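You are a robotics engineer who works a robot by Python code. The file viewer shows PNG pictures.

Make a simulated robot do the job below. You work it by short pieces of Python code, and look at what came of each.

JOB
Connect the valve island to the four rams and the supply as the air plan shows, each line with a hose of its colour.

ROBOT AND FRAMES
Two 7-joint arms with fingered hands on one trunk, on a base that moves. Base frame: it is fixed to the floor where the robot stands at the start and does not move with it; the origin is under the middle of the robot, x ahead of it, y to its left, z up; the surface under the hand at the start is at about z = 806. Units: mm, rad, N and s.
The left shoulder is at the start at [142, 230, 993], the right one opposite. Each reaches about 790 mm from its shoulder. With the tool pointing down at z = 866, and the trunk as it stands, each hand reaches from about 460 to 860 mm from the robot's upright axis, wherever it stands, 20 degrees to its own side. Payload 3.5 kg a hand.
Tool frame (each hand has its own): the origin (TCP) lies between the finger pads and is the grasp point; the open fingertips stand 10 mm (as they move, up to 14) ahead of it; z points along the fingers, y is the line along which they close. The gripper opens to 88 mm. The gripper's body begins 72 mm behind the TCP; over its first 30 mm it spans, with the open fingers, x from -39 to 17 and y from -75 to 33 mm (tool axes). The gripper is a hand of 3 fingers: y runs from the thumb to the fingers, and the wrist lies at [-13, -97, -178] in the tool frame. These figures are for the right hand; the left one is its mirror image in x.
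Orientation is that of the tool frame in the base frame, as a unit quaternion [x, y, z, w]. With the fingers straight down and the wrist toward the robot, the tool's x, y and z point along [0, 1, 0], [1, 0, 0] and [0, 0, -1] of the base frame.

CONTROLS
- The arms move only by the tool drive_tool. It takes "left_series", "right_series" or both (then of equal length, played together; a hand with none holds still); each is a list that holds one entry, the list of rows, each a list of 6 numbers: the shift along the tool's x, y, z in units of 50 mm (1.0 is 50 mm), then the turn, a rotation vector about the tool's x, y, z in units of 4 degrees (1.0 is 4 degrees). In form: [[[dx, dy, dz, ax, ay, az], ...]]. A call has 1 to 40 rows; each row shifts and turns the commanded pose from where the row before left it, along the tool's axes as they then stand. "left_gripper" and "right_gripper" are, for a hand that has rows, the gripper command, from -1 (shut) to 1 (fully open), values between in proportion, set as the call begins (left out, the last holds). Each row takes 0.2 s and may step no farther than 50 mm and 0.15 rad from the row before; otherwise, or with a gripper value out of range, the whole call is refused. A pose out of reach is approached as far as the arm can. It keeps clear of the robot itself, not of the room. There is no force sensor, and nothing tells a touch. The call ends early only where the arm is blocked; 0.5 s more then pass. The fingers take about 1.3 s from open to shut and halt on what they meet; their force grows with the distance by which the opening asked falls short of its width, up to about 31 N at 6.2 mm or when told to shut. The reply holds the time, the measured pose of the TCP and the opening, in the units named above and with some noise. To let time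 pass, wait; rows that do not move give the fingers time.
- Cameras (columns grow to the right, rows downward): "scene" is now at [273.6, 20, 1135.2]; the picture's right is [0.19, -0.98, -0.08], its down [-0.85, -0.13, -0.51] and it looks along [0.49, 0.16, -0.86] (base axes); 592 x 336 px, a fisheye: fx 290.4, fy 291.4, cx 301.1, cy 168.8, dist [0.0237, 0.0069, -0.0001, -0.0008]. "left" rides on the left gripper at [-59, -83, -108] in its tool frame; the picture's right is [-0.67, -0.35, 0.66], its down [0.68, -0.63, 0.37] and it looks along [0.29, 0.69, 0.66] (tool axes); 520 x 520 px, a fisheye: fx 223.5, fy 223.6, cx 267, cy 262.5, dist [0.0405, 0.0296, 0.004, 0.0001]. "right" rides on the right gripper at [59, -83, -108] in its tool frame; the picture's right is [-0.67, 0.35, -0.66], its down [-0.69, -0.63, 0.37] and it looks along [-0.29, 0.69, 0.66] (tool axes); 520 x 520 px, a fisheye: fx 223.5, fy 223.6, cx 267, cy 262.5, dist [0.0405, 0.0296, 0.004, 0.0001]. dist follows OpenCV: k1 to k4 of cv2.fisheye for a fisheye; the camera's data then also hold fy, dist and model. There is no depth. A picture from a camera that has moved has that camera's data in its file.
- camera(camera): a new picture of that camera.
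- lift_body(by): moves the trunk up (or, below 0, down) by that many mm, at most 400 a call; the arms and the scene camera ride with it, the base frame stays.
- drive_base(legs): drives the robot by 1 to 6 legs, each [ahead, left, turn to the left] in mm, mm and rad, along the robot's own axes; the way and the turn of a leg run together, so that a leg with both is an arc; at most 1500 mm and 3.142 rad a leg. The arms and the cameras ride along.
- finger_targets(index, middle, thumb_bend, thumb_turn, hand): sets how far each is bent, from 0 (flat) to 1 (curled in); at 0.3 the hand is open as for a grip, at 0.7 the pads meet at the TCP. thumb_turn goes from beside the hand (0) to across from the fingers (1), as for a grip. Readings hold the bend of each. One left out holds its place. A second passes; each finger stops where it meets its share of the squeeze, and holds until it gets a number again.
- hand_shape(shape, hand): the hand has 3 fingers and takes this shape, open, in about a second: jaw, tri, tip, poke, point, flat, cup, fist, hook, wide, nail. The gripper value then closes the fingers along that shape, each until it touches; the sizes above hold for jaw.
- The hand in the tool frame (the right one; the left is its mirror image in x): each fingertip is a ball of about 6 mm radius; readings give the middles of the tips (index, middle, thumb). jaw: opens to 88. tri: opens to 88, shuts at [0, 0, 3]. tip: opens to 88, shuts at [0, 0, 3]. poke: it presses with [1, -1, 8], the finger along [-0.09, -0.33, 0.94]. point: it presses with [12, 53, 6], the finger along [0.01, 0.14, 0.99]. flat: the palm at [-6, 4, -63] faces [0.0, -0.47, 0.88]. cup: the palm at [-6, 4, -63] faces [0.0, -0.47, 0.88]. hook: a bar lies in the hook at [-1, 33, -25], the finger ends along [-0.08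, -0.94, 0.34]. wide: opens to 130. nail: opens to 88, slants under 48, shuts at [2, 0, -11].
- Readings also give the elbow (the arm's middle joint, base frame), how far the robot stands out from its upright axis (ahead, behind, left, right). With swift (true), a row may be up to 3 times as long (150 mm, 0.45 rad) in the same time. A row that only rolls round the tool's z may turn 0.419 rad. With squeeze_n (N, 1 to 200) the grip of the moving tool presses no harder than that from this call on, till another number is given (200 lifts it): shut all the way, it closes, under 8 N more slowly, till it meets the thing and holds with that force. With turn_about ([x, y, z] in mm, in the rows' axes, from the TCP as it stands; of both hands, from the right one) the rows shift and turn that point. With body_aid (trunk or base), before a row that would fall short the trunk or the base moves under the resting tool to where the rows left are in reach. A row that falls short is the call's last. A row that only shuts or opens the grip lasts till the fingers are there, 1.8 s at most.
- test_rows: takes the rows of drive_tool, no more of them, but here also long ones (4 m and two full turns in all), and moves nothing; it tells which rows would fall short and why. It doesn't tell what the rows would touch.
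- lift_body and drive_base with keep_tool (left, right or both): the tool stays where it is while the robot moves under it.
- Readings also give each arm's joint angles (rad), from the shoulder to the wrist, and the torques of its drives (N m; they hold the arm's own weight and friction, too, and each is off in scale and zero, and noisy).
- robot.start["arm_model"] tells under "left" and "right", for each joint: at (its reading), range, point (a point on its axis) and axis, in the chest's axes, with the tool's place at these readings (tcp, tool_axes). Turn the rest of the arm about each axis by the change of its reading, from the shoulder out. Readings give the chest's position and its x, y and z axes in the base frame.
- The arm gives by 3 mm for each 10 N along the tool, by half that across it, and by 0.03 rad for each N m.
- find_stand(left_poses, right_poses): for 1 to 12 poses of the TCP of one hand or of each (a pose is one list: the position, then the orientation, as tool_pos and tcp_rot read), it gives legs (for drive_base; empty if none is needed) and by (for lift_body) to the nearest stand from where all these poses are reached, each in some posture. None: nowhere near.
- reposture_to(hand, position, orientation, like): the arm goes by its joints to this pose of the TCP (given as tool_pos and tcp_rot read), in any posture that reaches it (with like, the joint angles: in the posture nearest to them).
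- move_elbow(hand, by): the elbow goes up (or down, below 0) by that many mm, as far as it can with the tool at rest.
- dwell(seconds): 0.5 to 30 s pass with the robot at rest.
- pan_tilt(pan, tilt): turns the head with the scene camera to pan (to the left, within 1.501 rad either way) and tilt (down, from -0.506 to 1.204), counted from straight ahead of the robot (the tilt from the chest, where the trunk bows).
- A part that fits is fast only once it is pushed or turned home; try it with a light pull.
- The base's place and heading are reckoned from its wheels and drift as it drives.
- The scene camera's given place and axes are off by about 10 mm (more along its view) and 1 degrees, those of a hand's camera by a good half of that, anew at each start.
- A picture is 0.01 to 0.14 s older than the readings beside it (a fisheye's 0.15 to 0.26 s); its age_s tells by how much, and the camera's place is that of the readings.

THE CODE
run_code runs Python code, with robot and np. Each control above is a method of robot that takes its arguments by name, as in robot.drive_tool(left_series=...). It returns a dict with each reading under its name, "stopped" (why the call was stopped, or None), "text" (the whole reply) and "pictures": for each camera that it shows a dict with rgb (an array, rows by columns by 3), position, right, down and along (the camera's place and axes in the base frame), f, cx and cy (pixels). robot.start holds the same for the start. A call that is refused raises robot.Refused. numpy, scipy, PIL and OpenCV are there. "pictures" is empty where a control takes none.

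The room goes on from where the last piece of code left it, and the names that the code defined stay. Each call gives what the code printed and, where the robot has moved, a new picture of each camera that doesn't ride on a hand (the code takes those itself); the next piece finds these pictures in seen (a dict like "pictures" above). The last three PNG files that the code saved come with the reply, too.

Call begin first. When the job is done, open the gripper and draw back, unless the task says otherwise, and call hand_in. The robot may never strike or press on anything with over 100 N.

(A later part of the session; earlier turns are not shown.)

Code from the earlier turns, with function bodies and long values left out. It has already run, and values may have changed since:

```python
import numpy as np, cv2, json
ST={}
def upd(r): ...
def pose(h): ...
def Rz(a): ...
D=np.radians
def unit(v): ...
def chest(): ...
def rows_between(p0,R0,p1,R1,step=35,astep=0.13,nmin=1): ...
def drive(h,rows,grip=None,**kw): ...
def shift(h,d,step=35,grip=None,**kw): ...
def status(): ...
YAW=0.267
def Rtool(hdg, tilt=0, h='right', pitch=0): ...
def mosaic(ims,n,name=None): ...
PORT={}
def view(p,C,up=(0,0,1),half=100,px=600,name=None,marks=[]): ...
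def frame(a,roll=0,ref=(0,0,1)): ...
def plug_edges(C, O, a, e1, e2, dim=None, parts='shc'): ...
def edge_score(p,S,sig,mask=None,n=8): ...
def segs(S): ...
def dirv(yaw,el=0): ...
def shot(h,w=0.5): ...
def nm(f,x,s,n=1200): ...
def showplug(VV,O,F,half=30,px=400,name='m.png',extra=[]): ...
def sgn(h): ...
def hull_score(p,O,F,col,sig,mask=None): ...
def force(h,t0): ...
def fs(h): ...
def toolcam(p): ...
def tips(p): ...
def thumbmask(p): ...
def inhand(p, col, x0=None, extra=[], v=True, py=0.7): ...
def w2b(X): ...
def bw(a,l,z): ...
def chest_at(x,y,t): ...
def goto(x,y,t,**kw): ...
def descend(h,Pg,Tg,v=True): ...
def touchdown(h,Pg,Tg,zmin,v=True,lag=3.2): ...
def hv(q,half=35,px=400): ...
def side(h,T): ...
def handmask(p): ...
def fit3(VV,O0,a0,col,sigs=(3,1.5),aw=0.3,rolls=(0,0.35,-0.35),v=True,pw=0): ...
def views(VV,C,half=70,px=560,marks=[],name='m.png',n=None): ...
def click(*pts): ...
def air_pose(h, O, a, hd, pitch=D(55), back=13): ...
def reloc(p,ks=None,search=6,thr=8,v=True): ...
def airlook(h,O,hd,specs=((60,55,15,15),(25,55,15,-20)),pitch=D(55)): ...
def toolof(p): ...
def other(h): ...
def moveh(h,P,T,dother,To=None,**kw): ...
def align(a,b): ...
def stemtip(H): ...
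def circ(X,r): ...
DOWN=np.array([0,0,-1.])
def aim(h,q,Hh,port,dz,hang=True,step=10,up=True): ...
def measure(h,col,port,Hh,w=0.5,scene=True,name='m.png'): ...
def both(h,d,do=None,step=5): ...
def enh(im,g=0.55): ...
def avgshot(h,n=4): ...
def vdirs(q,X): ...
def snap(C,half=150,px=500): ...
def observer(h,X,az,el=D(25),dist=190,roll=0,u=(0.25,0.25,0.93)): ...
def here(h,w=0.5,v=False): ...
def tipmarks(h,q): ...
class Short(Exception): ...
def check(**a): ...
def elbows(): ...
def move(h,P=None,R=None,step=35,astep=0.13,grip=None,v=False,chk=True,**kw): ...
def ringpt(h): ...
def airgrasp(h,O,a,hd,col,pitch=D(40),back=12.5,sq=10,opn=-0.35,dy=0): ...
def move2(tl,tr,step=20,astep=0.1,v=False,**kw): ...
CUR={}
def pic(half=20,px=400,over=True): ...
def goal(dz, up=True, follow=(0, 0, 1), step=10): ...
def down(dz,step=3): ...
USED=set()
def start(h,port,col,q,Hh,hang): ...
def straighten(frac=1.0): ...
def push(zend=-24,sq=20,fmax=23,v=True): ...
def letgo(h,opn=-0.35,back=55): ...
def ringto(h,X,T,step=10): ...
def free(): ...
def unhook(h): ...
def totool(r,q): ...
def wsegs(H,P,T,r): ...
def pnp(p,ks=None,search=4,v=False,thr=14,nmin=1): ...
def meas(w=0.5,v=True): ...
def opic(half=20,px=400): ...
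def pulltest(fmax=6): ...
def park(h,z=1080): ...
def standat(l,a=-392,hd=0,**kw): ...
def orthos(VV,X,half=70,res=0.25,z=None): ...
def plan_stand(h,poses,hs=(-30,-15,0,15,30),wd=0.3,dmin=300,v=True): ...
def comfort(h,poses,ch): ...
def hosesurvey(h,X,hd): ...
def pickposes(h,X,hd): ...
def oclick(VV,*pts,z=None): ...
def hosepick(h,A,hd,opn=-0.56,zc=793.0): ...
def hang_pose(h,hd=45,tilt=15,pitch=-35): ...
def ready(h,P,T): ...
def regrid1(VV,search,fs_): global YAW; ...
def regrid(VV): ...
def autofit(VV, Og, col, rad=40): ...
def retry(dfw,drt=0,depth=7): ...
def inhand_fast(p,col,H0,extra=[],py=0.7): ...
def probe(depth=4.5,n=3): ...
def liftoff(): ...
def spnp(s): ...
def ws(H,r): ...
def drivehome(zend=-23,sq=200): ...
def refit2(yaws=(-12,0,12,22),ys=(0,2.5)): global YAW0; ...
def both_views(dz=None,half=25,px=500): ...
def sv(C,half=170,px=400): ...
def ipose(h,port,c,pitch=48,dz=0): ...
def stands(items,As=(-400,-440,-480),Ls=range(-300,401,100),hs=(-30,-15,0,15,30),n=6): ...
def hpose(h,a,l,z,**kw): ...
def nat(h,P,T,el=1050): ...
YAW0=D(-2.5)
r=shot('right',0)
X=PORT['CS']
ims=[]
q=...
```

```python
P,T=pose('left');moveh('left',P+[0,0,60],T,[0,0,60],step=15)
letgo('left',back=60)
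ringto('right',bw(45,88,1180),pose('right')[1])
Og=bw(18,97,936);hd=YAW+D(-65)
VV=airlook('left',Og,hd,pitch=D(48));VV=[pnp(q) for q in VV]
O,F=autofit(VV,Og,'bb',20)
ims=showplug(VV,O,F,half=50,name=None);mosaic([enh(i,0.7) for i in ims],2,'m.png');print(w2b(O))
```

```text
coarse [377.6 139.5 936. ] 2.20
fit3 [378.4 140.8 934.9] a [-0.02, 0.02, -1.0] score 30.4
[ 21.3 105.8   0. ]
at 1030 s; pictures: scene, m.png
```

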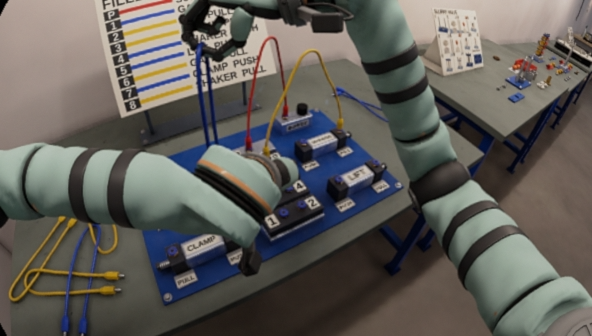

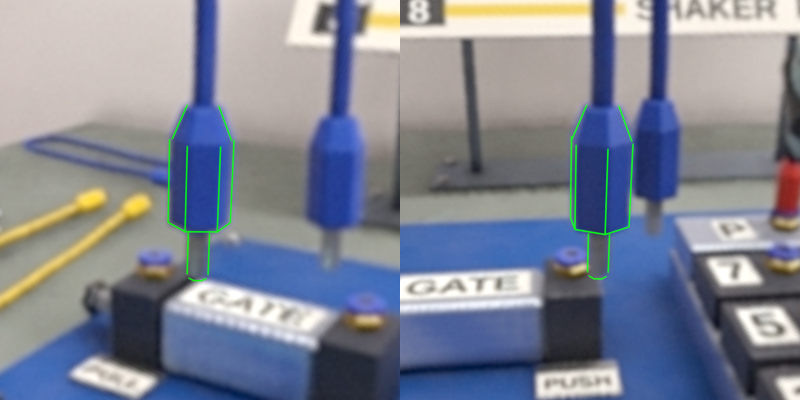

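```python
def flathd(F,hd0):
    v=np.arctan2(F[1][1],F[1][0])+D(30);k=np.round((hd0-v)/D(60));hd=v+k*D(60);print('flat heading %.0f'%np.degrees(hd-YAW));return hd
hd=flathd(F,YAW+D(-70))
q,Hh,im2=airgrasp('left',O,F[0],hd,'bb',pitch=D(42),back=13.5)
mosaic([enh(i,0.7) for i in im2],2,'m.png');status()
```

```text
flat heading -86
grasp err [-0.3 -0.3 -0.8] n 5
left w 9.2 [0.65, 0.67, 0.66, 1.0] [[-9.1, 10.4, 2.6], [8.5, 10.1, 3.7], [1.1, -9.1, 1.7]]
inhand along 8.8 up 0.2 y 0.0 pitch 57.0 yaw -1.4 roll -41 score 23.4 tip [-15.6   0.3  21.8] w 8.1
clock 1036.0; robot x, y, heading [-120.6, 145.5, 0.014]; chest position [-84.9, 143.9, 1102.3]; trunk travel left (down, up) [-184.0, 271.0]; stands out [557.0, 250.0, 380.0, 379.0]; 
left [376.0, 139.7, 950.1] [0.903, 0.152, 0.392, -0.083] w 8.1 q [1.709, 0.74, -1.415, 2.185, 1.005, -1.557, 0.944] el [260.3, 469.5, 1128.6]
right [410.1, 142.8, 1167.0] [0.206, 0.924, 0.32, -0.043] w 0.0 q [1.3, 0.522, -0.133, 1.733, 1.874, -1.562, 0.52] el [252.4, -162.5, 1021.5]
at 1036 s; pictures: scene, m.png
```

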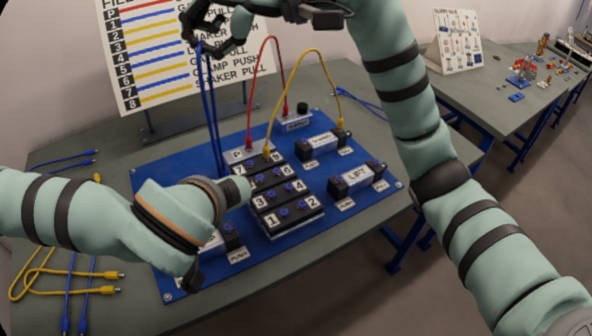

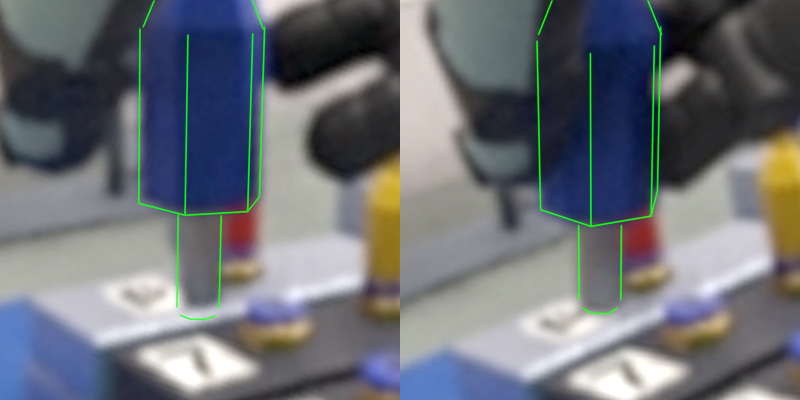

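```python
def inhand_fast(p,col,H0,extra=[],py=0.7,pin=None):
    h=p['cam'];s=sgn(h);q=toolcam(p);q['mask']=thumbmask(p);tp=tips(p);mid=(tp[0]+tp[2])/2
    def un(x):
        al=x[3]/15;a0=np.array([s*np.cos(al),0,np.sin(al)]);up=np.array([s*np.sin(al),0,-np.cos(al)])
        a=unit(a0+np.array([0,x[4]/15,0]));return mid+x[1]*up+np.array([0,x[2],0])+x[0]*a,frame(a,x[5]/8,up)
    x0=H0['x'];sy=1.5 if (extra or pin is not None) else 0.3
    def mkf(sig):
        def f(x):
            O,F=un(x);sc=0
            for k in [q]+extra:
                m=k.get('mask');S=plug_edges(k['position'],O,*F,parts='h');S2=plug_edges(k['position'],O,*F,parts='s')
                if pin is not None:
                    u=(pin-O)@F[0];S2=[(a_,a_+(b_-a_)*np.clip((u-(a_-O)@F[0])/max(1e-3,(b_-a_)@F[0]),0.05,1),w) for a_,b_,w in S2[:2]]
                sc+=hull_score(k,O,F,col,sig,m)+0.7*edge_score(k,S,sig,m)+0.6*edge_score(k,S2,sig,m)
            if pin is not None:
                d=pin-O;sc-=0.3*np.sum((d-(d@F[0])*F[0])**2)/0.5**2
            return -sc+0.3*(x[2]/py)**2+0.3*((x[4]-15*YAW0)/sy)**2+0.3*((x[1]+0.5)/4)**2
        return f
    x=nm(mkf(1.2),x0.copy(),1.0,130);f=mkf(0.6);x=nm(f,x,0.6,240);O,F=un(x)
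    return dict(O=O,F=F,x=x,sc=-f(x))
def pinfit():
    c=CUR;q=c['q'];P,T=toolof(q);X=PORT[c['port']];ex=[totool(c['r'],q)] if c.get('obs') else []
    Hh=inhand_fast(q,c['col'],c['H'],ex,1.0,pin=T.T@(X-P));x=Hh['x'];a=T@Hh['F'][0];c['H']=Hh;O=P+T@Hh['O']
    print('pin: along %.1f up %.1f y %.1f pitch %.0f yaw %.0f sc %.0f | lean fw %.0f rt %.0f | face z %.1f'%(x[0],x[1],x[2],np.degrees(x[3]/15),np.degrees(x[4]/15),Hh['sc'],np.degrees(a@c['fw']),np.degrees(a@c['rt']),O[2]-X[2]))
    return np.degrees(np.arccos(-a[2]))
YAW0=D(-2)
start('left','CS','bb',q,Hh,'right')
meas(0.0)
goal(18,follow=(1,1,1),step=15);meas();ims=[pic()]
CUR['far']=False
ims+=probe()
pinfit();ims+=[pic()]
mosaic(ims,5,'m.png')
```

```text
t1036 n5 along 8.8 up 0.3 pitch 56 yaw -2 sc 24 | lean fw 9 rt -11 | tip fw 3.2 rt -2.4 z 64.1
t1038 n3 along 9.2 up 0.6 pitch 62 yaw -2 sc 18 | lean fw 4 rt -4 | tip fw 2.1 rt -1.6 z 18.2
t1039 n2 along 9.4 up 0.3 pitch 63 yaw -2 sc 18 | lean fw 1 rt -0 | tip fw 0.7 rt -0.3 z 2.6
t1041 n1 along 8.5 up 0.7 pitch 64 yaw -2 sc 18 | lean fw 1 rt -1 | tip fw -0.3 rt 0.9 z -0.8
probe: hand z -1.7 F [ 0.2 -2.3 -8.9]
pin: along 8.7 up 0.3 y 0.4 pitch 64 yaw -3 sc 18 | lean fw 1 rt -2 | face z 13.9
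at 1041 s; pictures: scene, m.png
```

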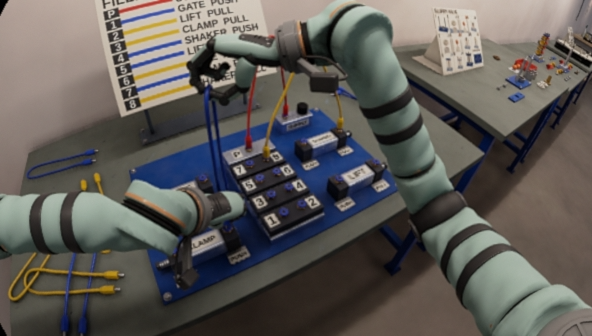

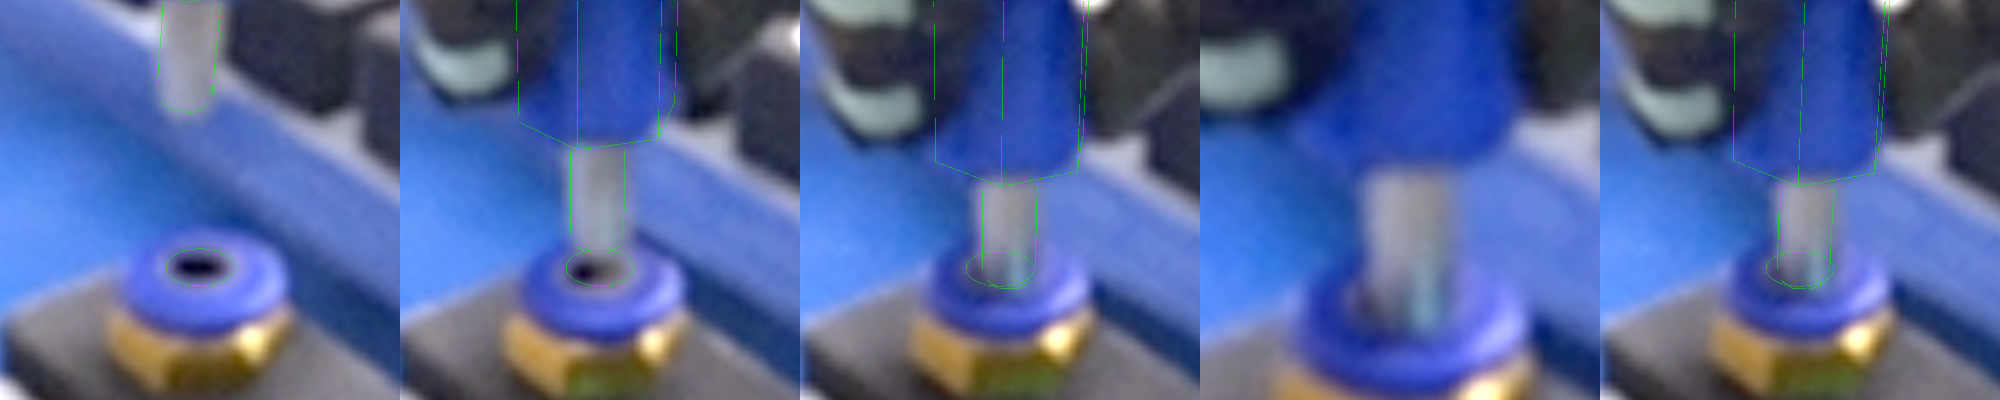

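```python
ims=retry(2.0,-0.9,depth=4.5)
pinfit();ims+=[pic()]
mosaic(ims,3,'m.png')
```

```text
t1044 n1 along 8.5 up 0.6 pitch 64 yaw -2 sc 18 | lean fw 1 rt -1 | tip fw 1.6 rt -0.4 z -2.4
probe: hand z -3.7 F [-0.9  2.2  1. ]
pin: along 8.5 up 0.7 y 0.1 pitch 61 yaw -4 sc 18 | lean fw -2 rt -0 | face z 12.6
at 1044 s; pictures: scene, m.png
```

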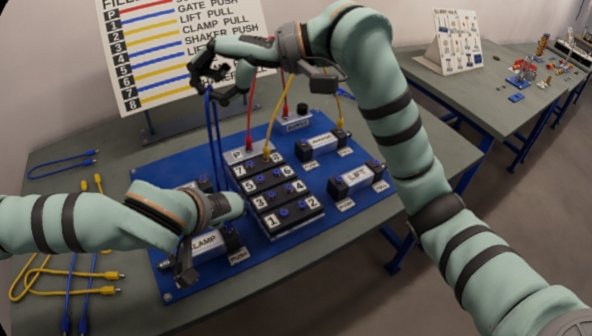

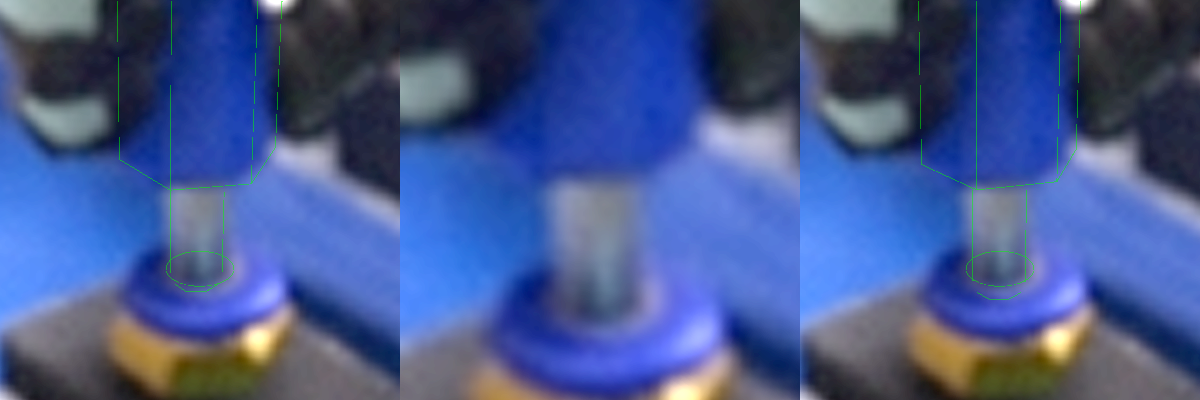

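```python
def drivehome(zend=-24,sq=22):
    c=CUR;h=c['h']
    down(c['zc']+12,step=4);c['zc']=-12;meas(v=False);lean=pinfit();print('F',force(h,c['t0']));im=[pic()]
    if lean>4.5:straighten();meas(v=False);pinfit();im=[pic()]
    drive(h,rows_between(*pose(h),pose(h)[0]+[0,0,-1],pose(h)[1]),-1,squeeze_n=sq)
    shift(h,[0,0,zend-(pose(h)[0][2]-c['z0'])],step=5);print('home: z %.1f'%(pose(h)[0][2]-c['z0']),'F',force(h,c['t0']))
    shift(h,[0,0,4],step=10);c['zc']=zend+7;meas(v=False);pinfit();fs(h)
    return im+[pic(),pic(over=False)]+([opic()] if c.get('obs') else [])
ims=drivehome();mosaic(ims,3,'m.png')
```

```text
pin: along 7.2 up 1.5 y 0.6 pitch 62 yaw -3 sc 18 | lean fw -1 rt -0 | face z 9.8
F [-0.6  2.4 -5.8]
home: z -17.5 F [ -0.6   5.5 -20.6]
pin: along 7.4 up 0.4 y -0.6 pitch 68 yaw -6 sc 12 | lean fw 2 rt -6 | face z 1.5
left w 7.6 [0.69, 0.71, 0.68, 1.0] [[-9.5, 9.1, 1.7], [7.5, 6.1, 1.2], [6.5, -5.4, 0.4]]
at 1052 s; pictures: scene, m.png
```

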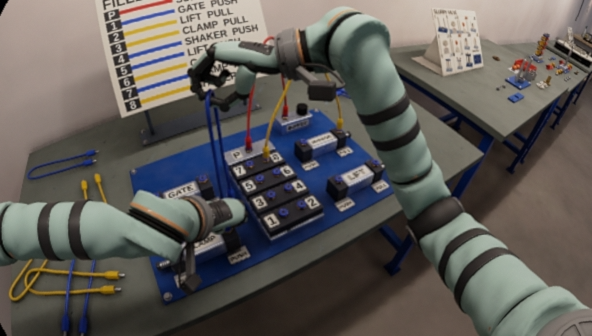

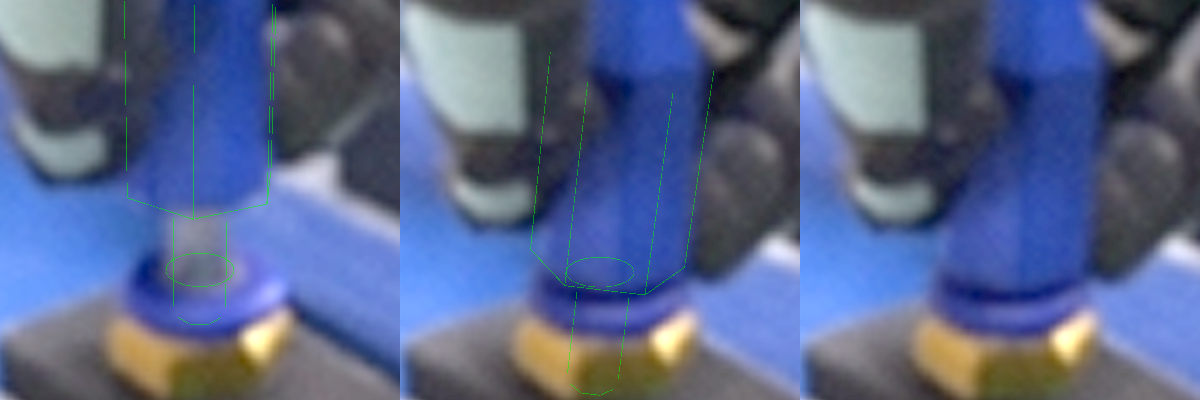

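```python
def pulltest(fmax=9.5):
    c=CUR;h=c['h']
    for i in range(6):
        shift(h,[0,0,2.5]);F_=force(h,c['t0']);print(' pull z %.1f'%(pose(h)[0][2]-c['z0']),'Fz %.1f'%F_[2],end=';')
        if F_[2]>fmax:break
    meas(v=False);pinfit();im=pic(over=False);shift(h,[0,0,-2.5]);return [im]
ims=pulltest();mosaic(ims,1,'m.png');fs('left')
```

```text
pull z -17.1 Fz -5.6; pull z -16.0 Fz 1.9; pull z -16.7 Fz 7.0; pull z -15.7 Fz 9.0; pull z -14.1 Fz 12.1;pin: along 9.6 up 3.0 y -0.6 pitch 74 yaw -6 sc 11 | lean fw 6 rt -11 | face z 1.6
left w 5.1 [0.65, 0.71, 0.68, 1.0] [[-6.3, 12.0, 2.8], [7.3, 4.8, 1.2], [3.6, -6.0, 1.0]]
at 1056 s; pictures: scene, m.png
```

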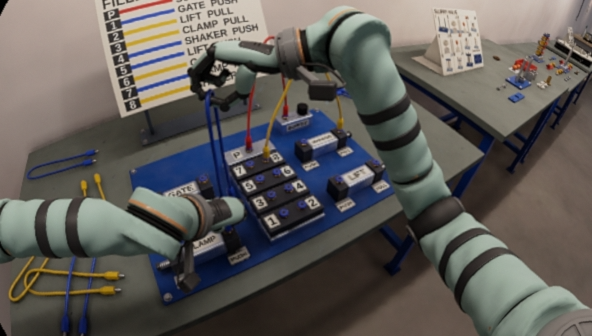

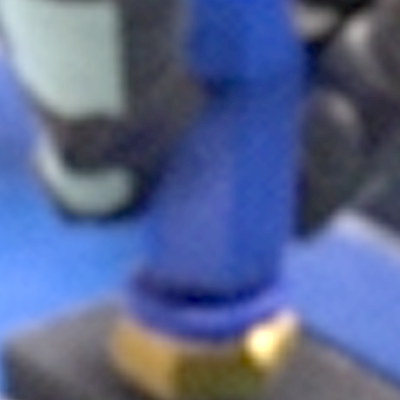

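```python
letgo('left',back=55);USED.add('CS')
q=pnp(shot('left'));X=PORT['CS']
ims=[enh(view(q,X+[0,0,10],half=22,px=500),0.6),enh(view(q,X+[20,0,30],half=90,px=500),0.6)]
mosaic(ims,2,'m.png');print(w2b(ringpt('right')),ringpt('right'));status()
```

```text
[41.4 88.1  0. ] [ 402.6  129.3 1110.8]
clock 1060.4; robot x, y, heading [-120.6, 145.5, 0.014]; chest position [-85.9, 144.9, 1104.1]; trunk travel left (down, up) [-184.0, 271.0]; stands out [554.0, 250.0, 389.0, 382.0]; 
left [326.9, 123.6, 908.1] [0.956, 0.176, 0.235, -0.023] w 28.6 q [1.602, 0.745, -1.372, 2.21, 1.072, -1.379, 1.019] el [256.8, 479.1, 1103.1]
right [406.5, 141.1, 1098.7] [0.205, 0.924, 0.321, -0.044] w 0.0 q [1.112, 0.473, -0.138, 1.824, 1.798, -1.51, 0.417] el [229.6, -166.8, 964.8]
at 1060 s; pictures: scene, m.png
```

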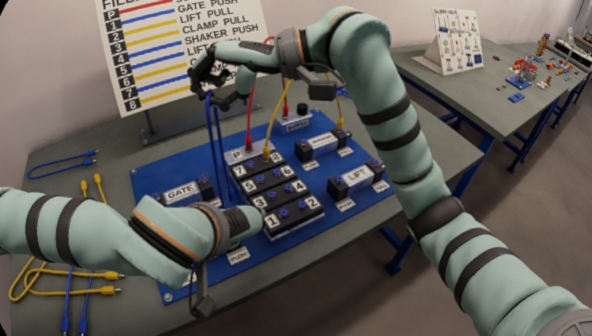

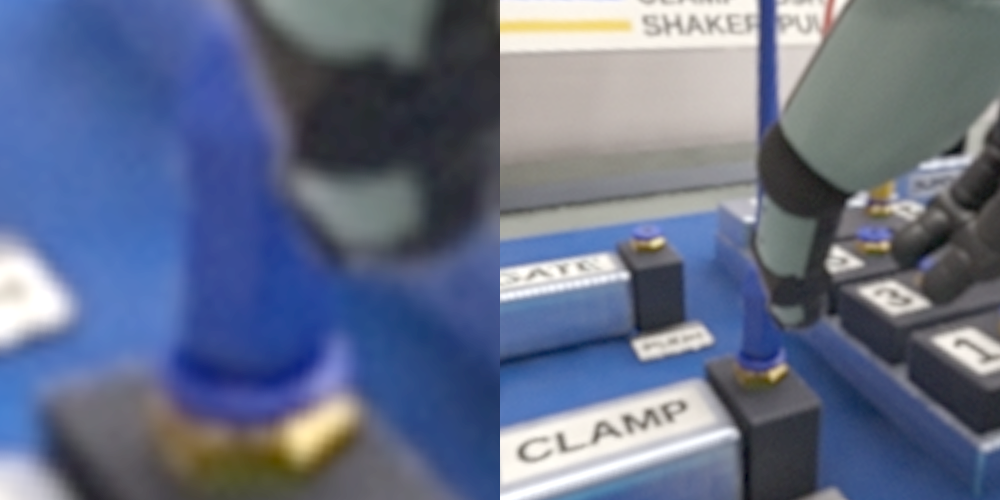

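```python
P,T=pose('left');move('left',P+60*dirv(YAW+np.pi)+[0,0,40],T)
ringto('right',bw(88,110,1107),hang_pose('right',65),step=10)
Og=bw(125,95,872)
for hdg in (-110,-125,-140,-155,-170):
    P,T=air_pose('left',Og,DOWN,YAW+D(hdg),D(45));c,Q=comfort('left',[(P,T),(P+60*side('left',T)+[0,0,75],T)],chest());print(hdg,c,None if Q is None else np.round(Q,1).tolist())
q=shot('left');ims=[enh(view(q,Og+[0,0,40],half=130,px=500),0.7),sv(bw(90,90,950),200,500)]
mosaic(ims,2,'m.png');status()
```

```text
-110 0.13871545126094043 [[1.5, 0.8, -1.4, 1.7, 1.1, -0.6, -0.2], [1.4, 0.9, -1.1, 2.0, 1.2, -0.9, -0.1]]
-125 0.03845922902460705 [[1.5, 0.9, -1.4, 1.6, 1.8, -0.5, -1.2], [1.4, 1.0, -1.0, 1.9, 1.7, -0.8, -0.8]]
-140 0.24287034342025487 [[1.5, 0.8, -1.3, 1.4, 2.4, -0.7, -1.8], [1.4, 1.0, -1.0, 1.7, 2.2, -0.9, -1.4]]
-155 1.2910244472831305 [[1.5, 0.7, -1.4, 1.2, 2.8, -1.1, -2.1], [1.4, 0.9, -1.0, 1.5, 2.6, -1.2, -1.7]]
-170 1.8705507325235415 [[1.5, 0.5, -1.1, 0.8, 2.8, -1.6, -2.1], [1.4, 0.8, -0.9, 1.2, 2.8, -1.7, -1.8]]
clock 1064.1; robot x, y, heading [-120.6, 145.5, 0.014]; chest position [-85.4, 144.8, 1104.1]; trunk travel left (down, up) [-184.0, 271.0]; stands out [638.0, 250.0, 363.0, 330.0]; 
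left [270.8, 106.0, 948.2] [0.956, 0.176, 0.235, -0.023] w 28.6 q [1.74, 0.675, -1.34, 2.353, 1.244, -1.6, 1.274] el [265.8, 448.7, 1138.2]
right [439.5, 175.5, 1096.7] [0.037, 0.946, 0.309, -0.095] w 0.0 q [1.321, 0.358, -0.162, 1.304, 2.173, -1.691, 0.0] el [257.6, -114.6, 1008.7]
at 1064 s; pictures: scene, m.png
```

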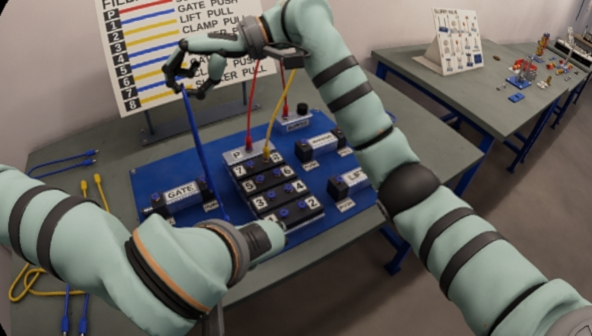

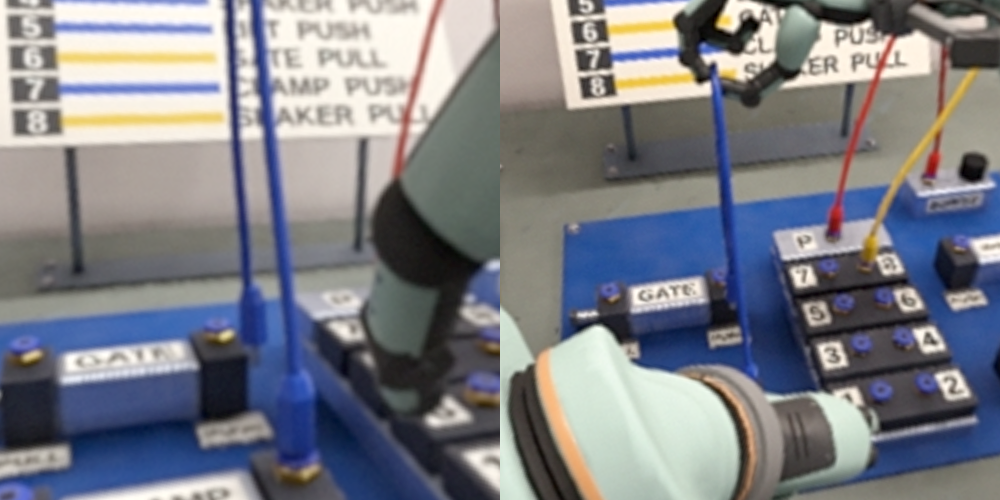

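```python
q0=pnp(q)
T=air_pose('left',Og,DOWN,YAW+D(-100),D(45))[1]
move('left',bw(-70,230,975),T)
T=air_pose('left',Og,DOWN,YAW+D(-135),D(45))[1]
move('left',bw(85,190,965),T)
q1=pnp(shot('left'));VV=[q0,q1]
for k in VV:k['mask']=handmask(k)
ims=views(VV,bw(130,90,860),half=60,px=600,name=None);mosaic([enh(i,0.65) for i in ims],2,'m.png');status()
```

```text
Traceback (most recent call last):
  File "code156", line 3, in <module>
    move('left',bw(-70,230,975),T)
    ~~~~^^^^^^^^^^^^^^^^^^^^^^^^^^
  File "code83", line 16, in move
    if chk:check(**{h+'_series':[rows]})
           ~~~~~^^^^^^^^^^^^^^^^^^^^^^^^
  File "code83", line 8, in check
    if not m or max(m)>2.5 or max(r_)>0.03:raise Short(t.split('\n')[0][:400])
                                           ^^^^^^^^^^^^^^^^^^^^^^^^^^^^^^^^^^^
Short: left hand would fall short: row 2, 3, 4 (row 2: joint 4 at its end (1 is at the shoulder); short by 18.0 mm and 0.052 rad; the last pose is in reach with the trunk moved by 100.0 mm; with body_aid the robot looks for a place from which the rows are in reach)
at 1065 s; pictures: scene
```

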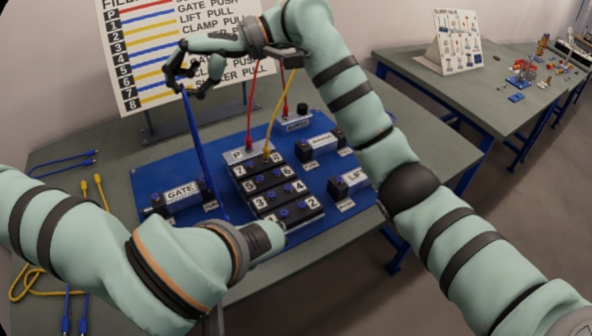

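```python
def Tp(h,hdg,pitch=45):return air_pose(h,np.zeros(3),DOWN,YAW+D(hdg),D(pitch))[1]
print(w2b(pose('left')[0]))
move('left',bw(-45,175,965),Tp('left',-115))
move('left',bw(10,215,965),Tp('left',-128))
move('left',bw(85,190,965),Tp('left',-135))
q1=pnp(shot('left'));VV=[q0,q1]
for k in VV:k['mask']=handmask(k)
ims=views(VV,bw(130,90,860),half=60,px=600,name=None);mosaic([enh(i,0.65) for i in ims],2,'m.png');status()
```

```text
[-91.7 101.6   0. ]
clock 1070.1; robot x, y, heading [-120.6, 145.5, 0.014]; chest position [-84.0, 145.3, 1099.6]; trunk travel left (down, up) [-184.0, 271.0]; stands out [639.0, 250.0, 522.0, 330.0]; 
left [416.9, 240.0, 966.9] [0.895, -0.233, 0.369, 0.097] w 28.6 q [1.501, 1.243, -1.246, 1.902, 2.323, -0.698, -1.494] el [174.8, 597.9, 1129.1]
right [439.9, 176.9, 1098.8] [0.037, 0.946, 0.308, -0.096] w 0.0 q [1.333, 0.365, -0.162, 1.307, 2.176, -1.693, 0.012] el [258.6, -115.6, 1007.9]
at 1070 s; pictures: scene, m.png
```

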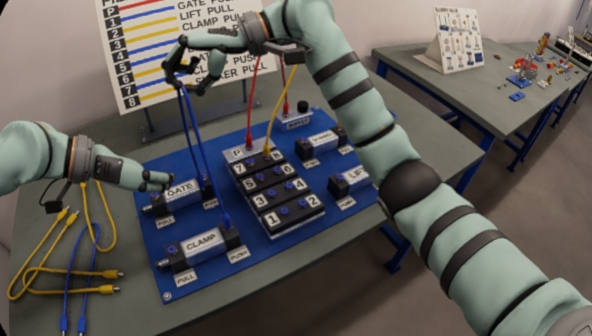

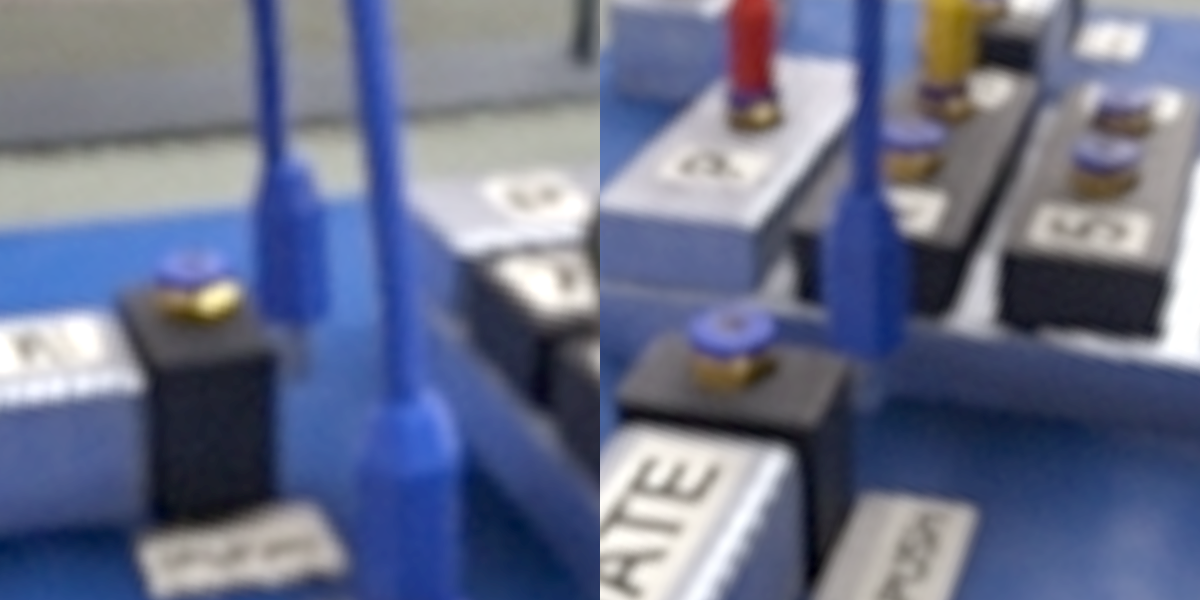

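```python
O=click((294,315),(868,342));print(w2b(O),O[2]);print(ringpt('right'),w2b(ringpt('right')))
```

```text
click [494.1 157.  851.5] [1.3 1.6]
[137.   89.9   0. ] 851.549731847866
[ 440.3  164.5 1110.9] [ 87.2 111.7   0. ]
at 1070 s; pictures: none, as the robot has not moved
```

```python
ringto('right',bw(60,100,1116),hang_pose('right',65),step=6)
upd(robot.dwell(seconds=1.5))
q1=pnp(shot('left'))
move('left',bw(125,185,950),Tp('left',-140));q2=pnp(shot('left'))
move('left',bw(70,185,935),Tp('left',-120));q3=pnp(shot('left'))
VV=[q1,q2,q3]
for k in VV:k['mask']=handmask(k)
Og=bw(110,78,857)
O,F=autofit(VV,Og,'bb',20);print(w2b(O))
ims=showplug(VV,O,F,half=50,px=500,name=None);mosaic([enh(i,0.7) for i in ims],3,'m.png')
```

```text
coarse [487.3 158.2 817. ] 2.37
fit3 [492.9 156.4 815.2] a [0.05, 0.03, -1.0] score 13.8
[135.7  89.6   0. ]
at 1077 s; pictures: scene, m.png
```

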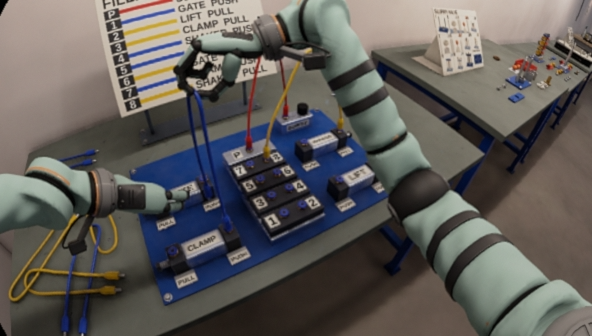

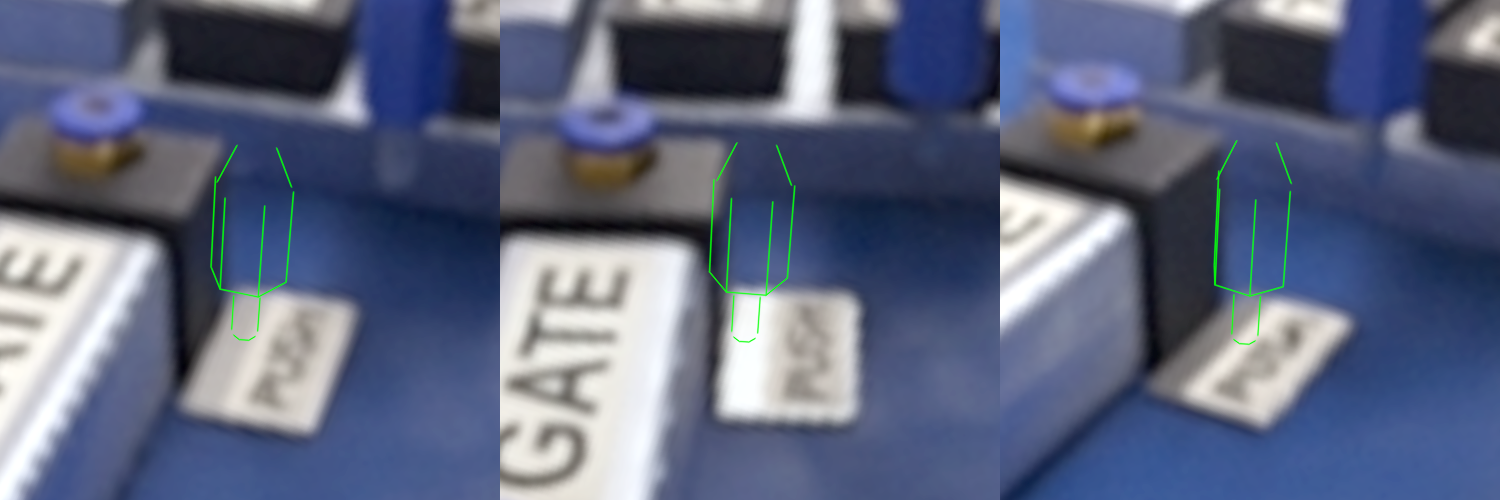

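```python
O,F=fit3(VV,Og,DOWN,'bb',sigs=(2,1.2),aw=1.0);print(w2b(O))
ims=showplug(VV,O,F,half=30,px=500,name=None);mosaic([enh(i,0.7) for i in ims],3,'m.png');flathd(F,YAW+D(-135))
```

```text
fit3 [457.  162.7 866.3] a [0.0, 0.01, -1.0] score 22.7
[102.9 105.4   0. ]
flat heading -148
at 1077 s; pictures: m.png
```

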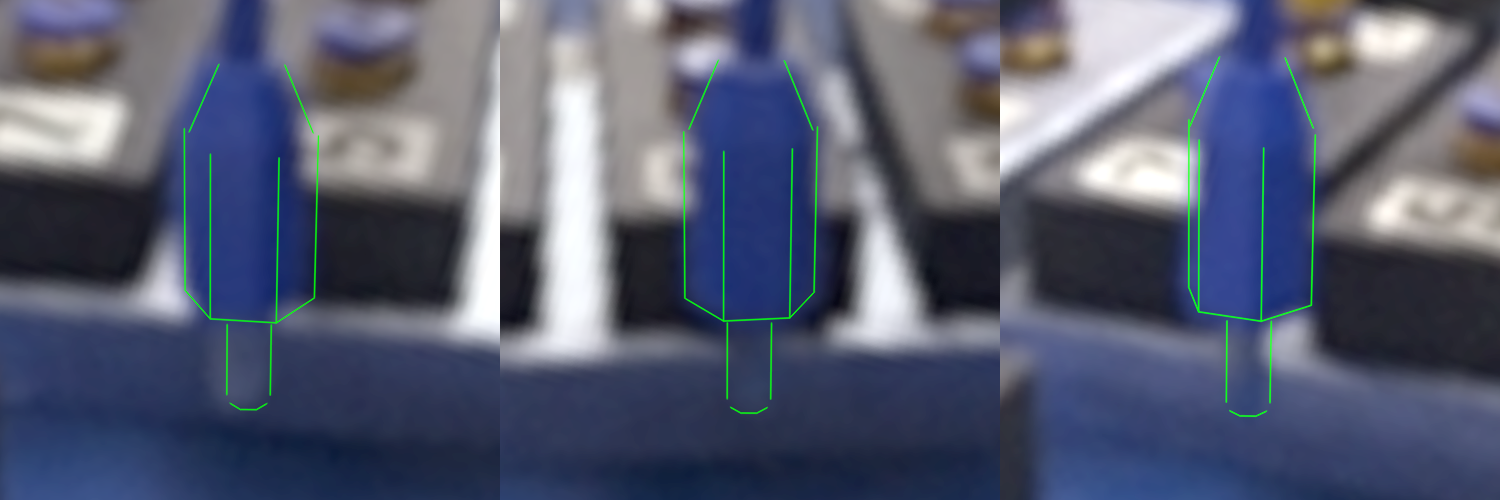

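```python
move('left',bw(75,165,915),Tp('left',-135));q4=pnp(shot('left'));q4['mask']=handmask(q4)
VV=[q2,q3,q4];O,F=fit3(VV,O,DOWN,'bb',sigs=(1.2,),aw=1.0);print(w2b(O));flathd(F,YAW+D(-135))
ims=showplug(VV,O,F,half=30,px=400,name=None)
def pregrasp(h,O,a,hd,pitch=D(42),back=13.5,opn=-0.35,far=45):
    if ST[h+'_shape']!='tri':upd(robot.hand_shape(shape='tri',hand=h))
    Pg,Tg=air_pose(h,O,a,hd,pitch=pitch,back=back);sv_=side(h,Tg)
    move(h,Pg+far*sv_+[0,0,8],Tg,grip=opn);move(h,Pg+18*sv_,Tg,step=12)
    q,P=here(h);shift(h,Pg-P,step=8)
    q,P=here(h)
    if np.linalg.norm(Pg-P)>1.0:shift(h,Pg-P);q,P=here(h)
    print('grasp err',P-Pg,'n',q['npnp'])
    return enh(view(q,O-8*a,half=25,px=400,marks=segs(plug_edges(q['position'],O,*frame(a,0,(1,0,0))))),0.7)
def closeon(h,col,pitch=D(42),sq=10):
    drive(h,[[0]*6],-1,squeeze_n=sq);fs(h)
    q=pnp(shot(h));Hh=inhand(q,col,[9,-2,0,pitch*15,0,0]);return q,Hh
ims=[enh(i,0.7) for i in ims]+[pregrasp('left',O,F[0],YAW+D(-140))]
mosaic(ims,4,'m.png');status()
```

```text
fit3 [456.2 162.  865.4] a [-0.01, 0.01, -1.0] score 18.9
[101.9 105.    0. ]
flat heading -106
grasp err [-0.1 -0.1 -0.5] n 3
clock 1091.6; robot x, y, heading [-120.6, 145.5, 0.014]; chest position [-83.9, 144.8, 1103.3]; trunk travel left (down, up) [-184.0, 271.0]; stands out [619.0, 250.0, 451.0, 348.0]; 
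left [455.6, 161.4, 880.7] [0.875, -0.27, 0.385, 0.117] w 28.6 q [1.426, 0.894, -1.321, 1.606, 2.286, -0.606, -1.745] el [225.0, 532.1, 1069.3]
right [418.9, 157.3, 1103.5] [0.034, 0.946, 0.306, -0.102] w 0.0 q [1.276, 0.407, -0.148, 1.431, 2.215, -1.719, 0.096] el [255.5, -127.0, 1001.9]
at 1092 s; pictures: scene, m.png
```

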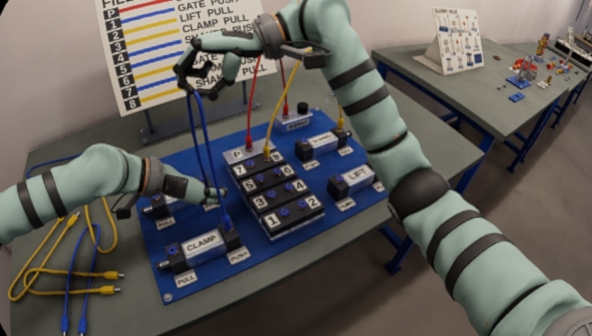

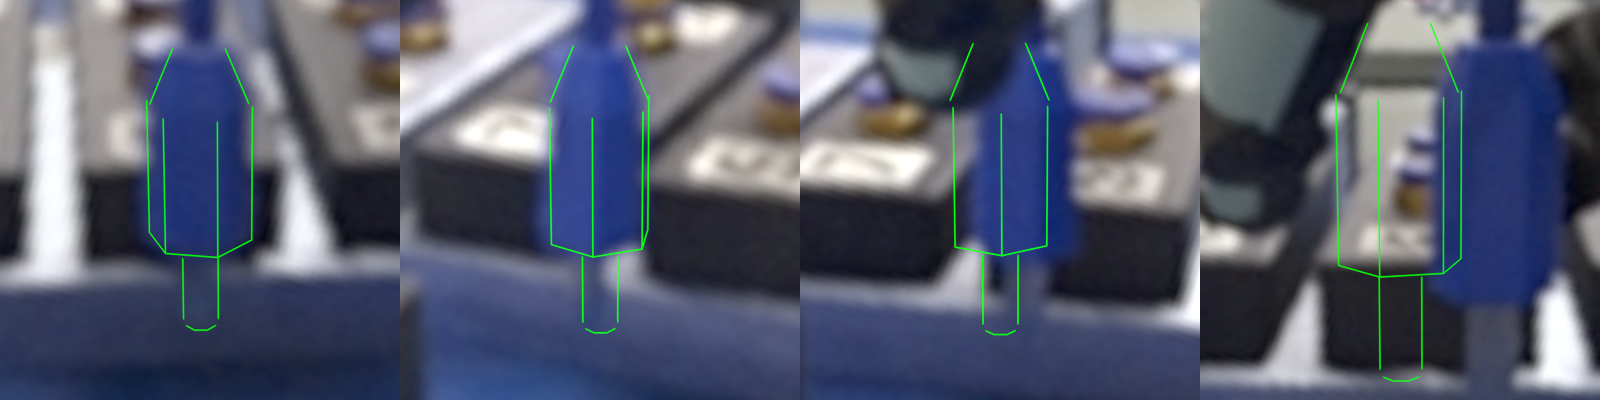

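```python
qa=pnp(shot('left',1.5));Og=O.copy()
P,T=pose('left');move('left',P+25*side('left',T)+[0,0,3],T,step=10)
move('left',bw(100,180,935),Tp('left',-140));qb=pnp(shot('left',1.0))
move('left',bw(60,195,935),Tp('left',-115));qc=pnp(shot('left',1.0));qd=pnp(shot('left',2.0))
ims=[enh(view(k,O-8*F[0],half=30,px=400,marks=segs(plug_edges(k['position'],O,*F))),0.7) for k in(qa,qb,qc,qd)]
mosaic(ims,4,'m.png')
```

```text
at 1105 s; pictures: scene, m.png
```

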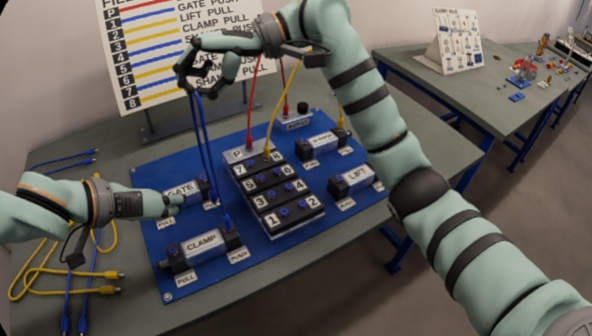

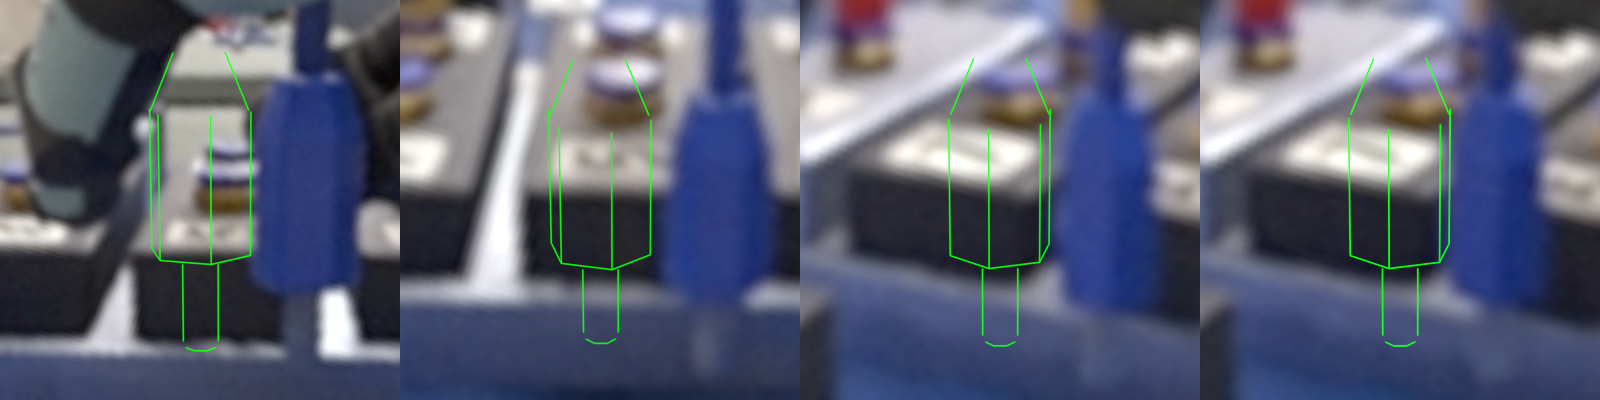

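```python
ringto('right',bw(84,102,1112),pose('right')[1],step=5)
upd(robot.dwell(seconds=10))
qc=pnp(shot('left',0))
move('left',bw(125,185,940),Tp('left',-142));qb=pnp(shot('left',0.7))
move('left',bw(85,175,925),Tp('left',-135));qa=pnp(shot('left',0.7))
VV=[qc,qb,qa]
for k in VV:k['mask']=handmask(k)
O,F=fit3(VV,bw(110,105,856),DOWN,'bb',sigs=(2.5,1.2),aw=1.0);print(w2b(O));flathd(F,YAW+D(-135))
ims=showplug(VV,O,F,half=30,px=500,name=None);mosaic([enh(i,0.7) for i in ims],3,'m.png')
```

```text
fit3 [461.1 164.5 858.7] a [-0.01, -0.01, -1.0] score 21.5
[107.3 106.    0. ]
flat heading -145
at 1125 s; pictures: scene, m.png
```

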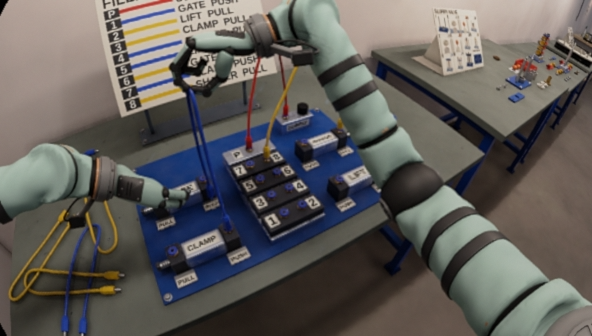

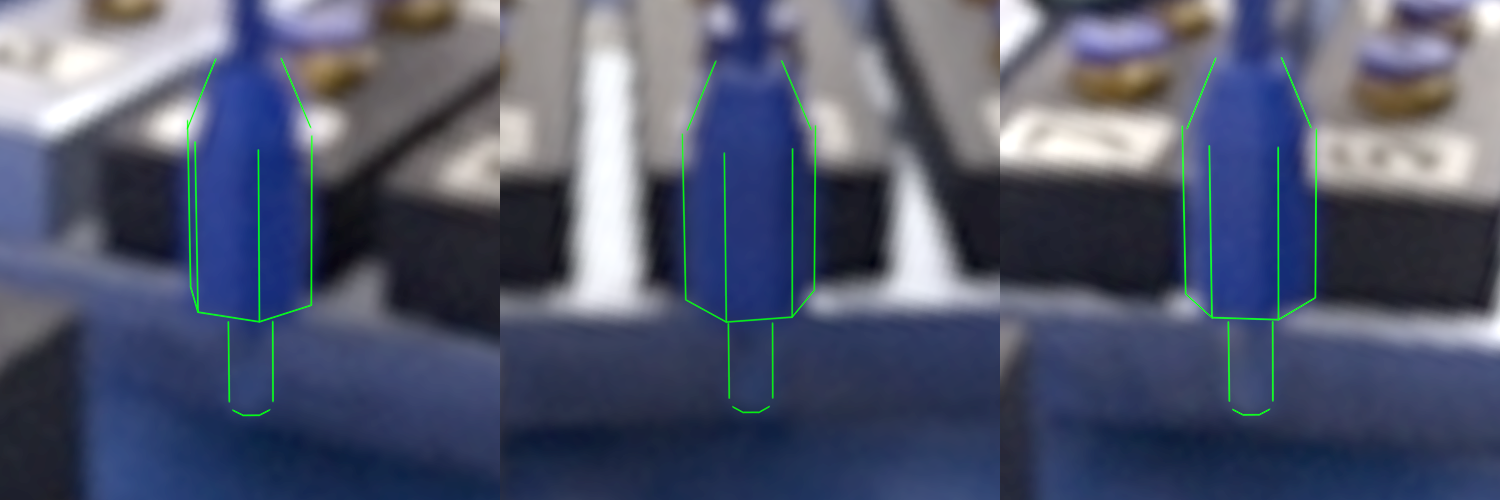

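```python
ims=[pregrasp('left',O,F[0],YAW+D(-142),far=35)]
mosaic(ims,1,'m.png');status()
```

```text
grasp err [-0.3  0.3  0.4] n 2
clock 1128.3; robot x, y, heading [-120.6, 145.5, 0.014]; chest position [-84.8, 144.8, 1102.5]; trunk travel left (down, up) [-184.0, 271.0]; stands out [638.0, 250.0, 449.0, 334.0]; 
left [459.4, 164.9, 873.8] [0.868, -0.282, 0.387, 0.129] w 28.6 q [1.391, 0.874, -1.285, 1.552, 2.372, -0.668, -1.85] el [230.4, 528.4, 1057.0]
right [438.0, 166.9, 1098.2] [0.034, 0.946, 0.305, -0.103] w 0.0 q [1.319, 0.374, -0.145, 1.312, 2.203, -1.733, 0.031] el [257.3, -116.6, 1009.6]
at 1128 s; pictures: scene, m.png
```

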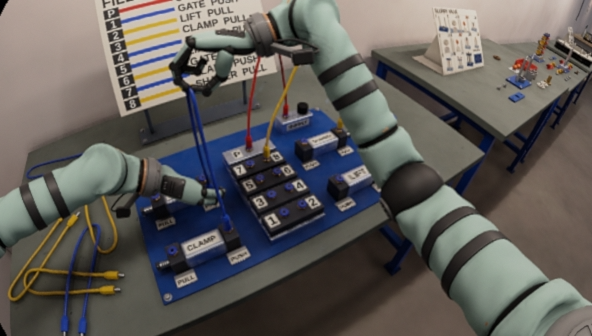

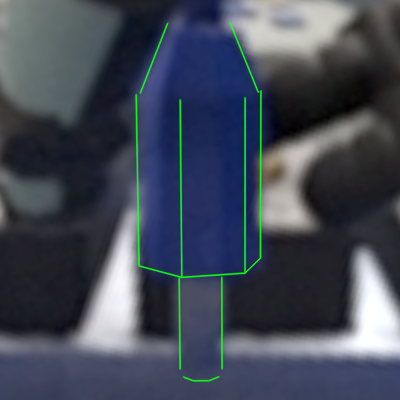

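```python
for az in (5,20,35):
    P,T=observer('right',PORT['7']+[0,0,8],YAW+D(az),D(30),235);c,Q=comfort('right',[(P,T)],chest());print(az,w2b(P),P[2],c,np.round(Q[0],1) if Q else None)
q,Hh=closeon('left','bb')
shift('left',[0,0,40],step=12)
mosaic([enh(Hh['im'],0.7)],1,'m.png')
```

```text
5 [ 80.6 -95.    0. ] 992.3126955165222 0.3413696395758673 [ 1.2  1.2 -1.1  2.2  0.3 -1.2  1.8]
20 [ 107.4 -109.7    0. ] 992.3126955165222 0.05668351911449739 [ 1.1  1.3 -1.   1.9  0.1 -0.6  1.6]
35 [ 137.2 -116.9    0. ] 992.3126955165222 0.5285324058716784 [ 1.2  1.2 -1.   1.7  1.6 -0.  -0.2]
left w 8.9 [0.66, 0.67, 0.65, 1.0] [[-7.5, 9.7, 4.6], [7.4, 8.6, 2.7], [-0.3, -9.9, 1.9]]
inhand along 11.5 up 0.2 y 0.0 pitch 55.5 yaw 1.2 roll 21 score 20.5 tip [-18.1  -0.4  23.6] w 9.2
at 1132 s; pictures: scene, m.png
```

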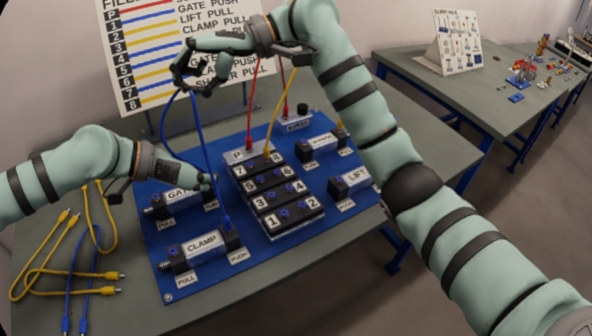

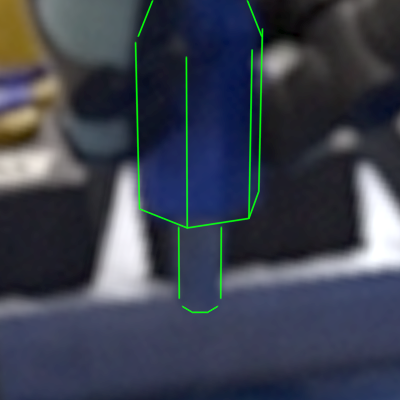

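```python
unhook('right')
start('left','7','bb',q,Hh,None)
P,T=observer('right',PORT['7']+[0,0,8],YAW+D(15),D(30),235)
p0,T0=pose('right');print(w2b(p0),p0[2])
move('right',bw(30,-60,1150),Rtool(YAW+D(25),D(10),'right',D(-25)),grip=-1)
move('right',P+[0,0,50]+50*dirv(YAW+np.pi),T);move('right',P,T)
meas(0.3)
# turn to heading -128 on the way
P0,T0=pose('left');move('left',P0+20*dirv(YAW-0.9),Rz(D(12))@T0,step=12);meas(0.5)
goal(22,step=15)
CUR['obs']=True;meas();refit2(yaws=(-8,2,12),ys=(0,))
mosaic(both_views(22,30,500),2,'m.png');status()
```

```text
[82.2 71.8  0. ] 1149.3
LOW ELBOW right [121.2, -243.9, 890.9]
LOW ELBOW right [123.6, -224.9, 876.6]
Traceback (most recent call last):
  File "code166", line 7, in <module>
    meas(0.3)
    ~~~~^^^^^
  File "code96", line 30, in meas
    c=CUR;h=c['h'];ks=[k for k in free() if k!=c['port'] or c.get('far')];q=shot(h,w);ex=[]
                                                                            ~~~~^^^^^
  File "code24", line 3, in shot
    if w: upd(robot.dwell(seconds=w))
              ~~~~~~~~~~~^^^^^^^^^^^
Refused: 0.3 is not a number from 0.5 to 30
at 1140 s; pictures: scene
```

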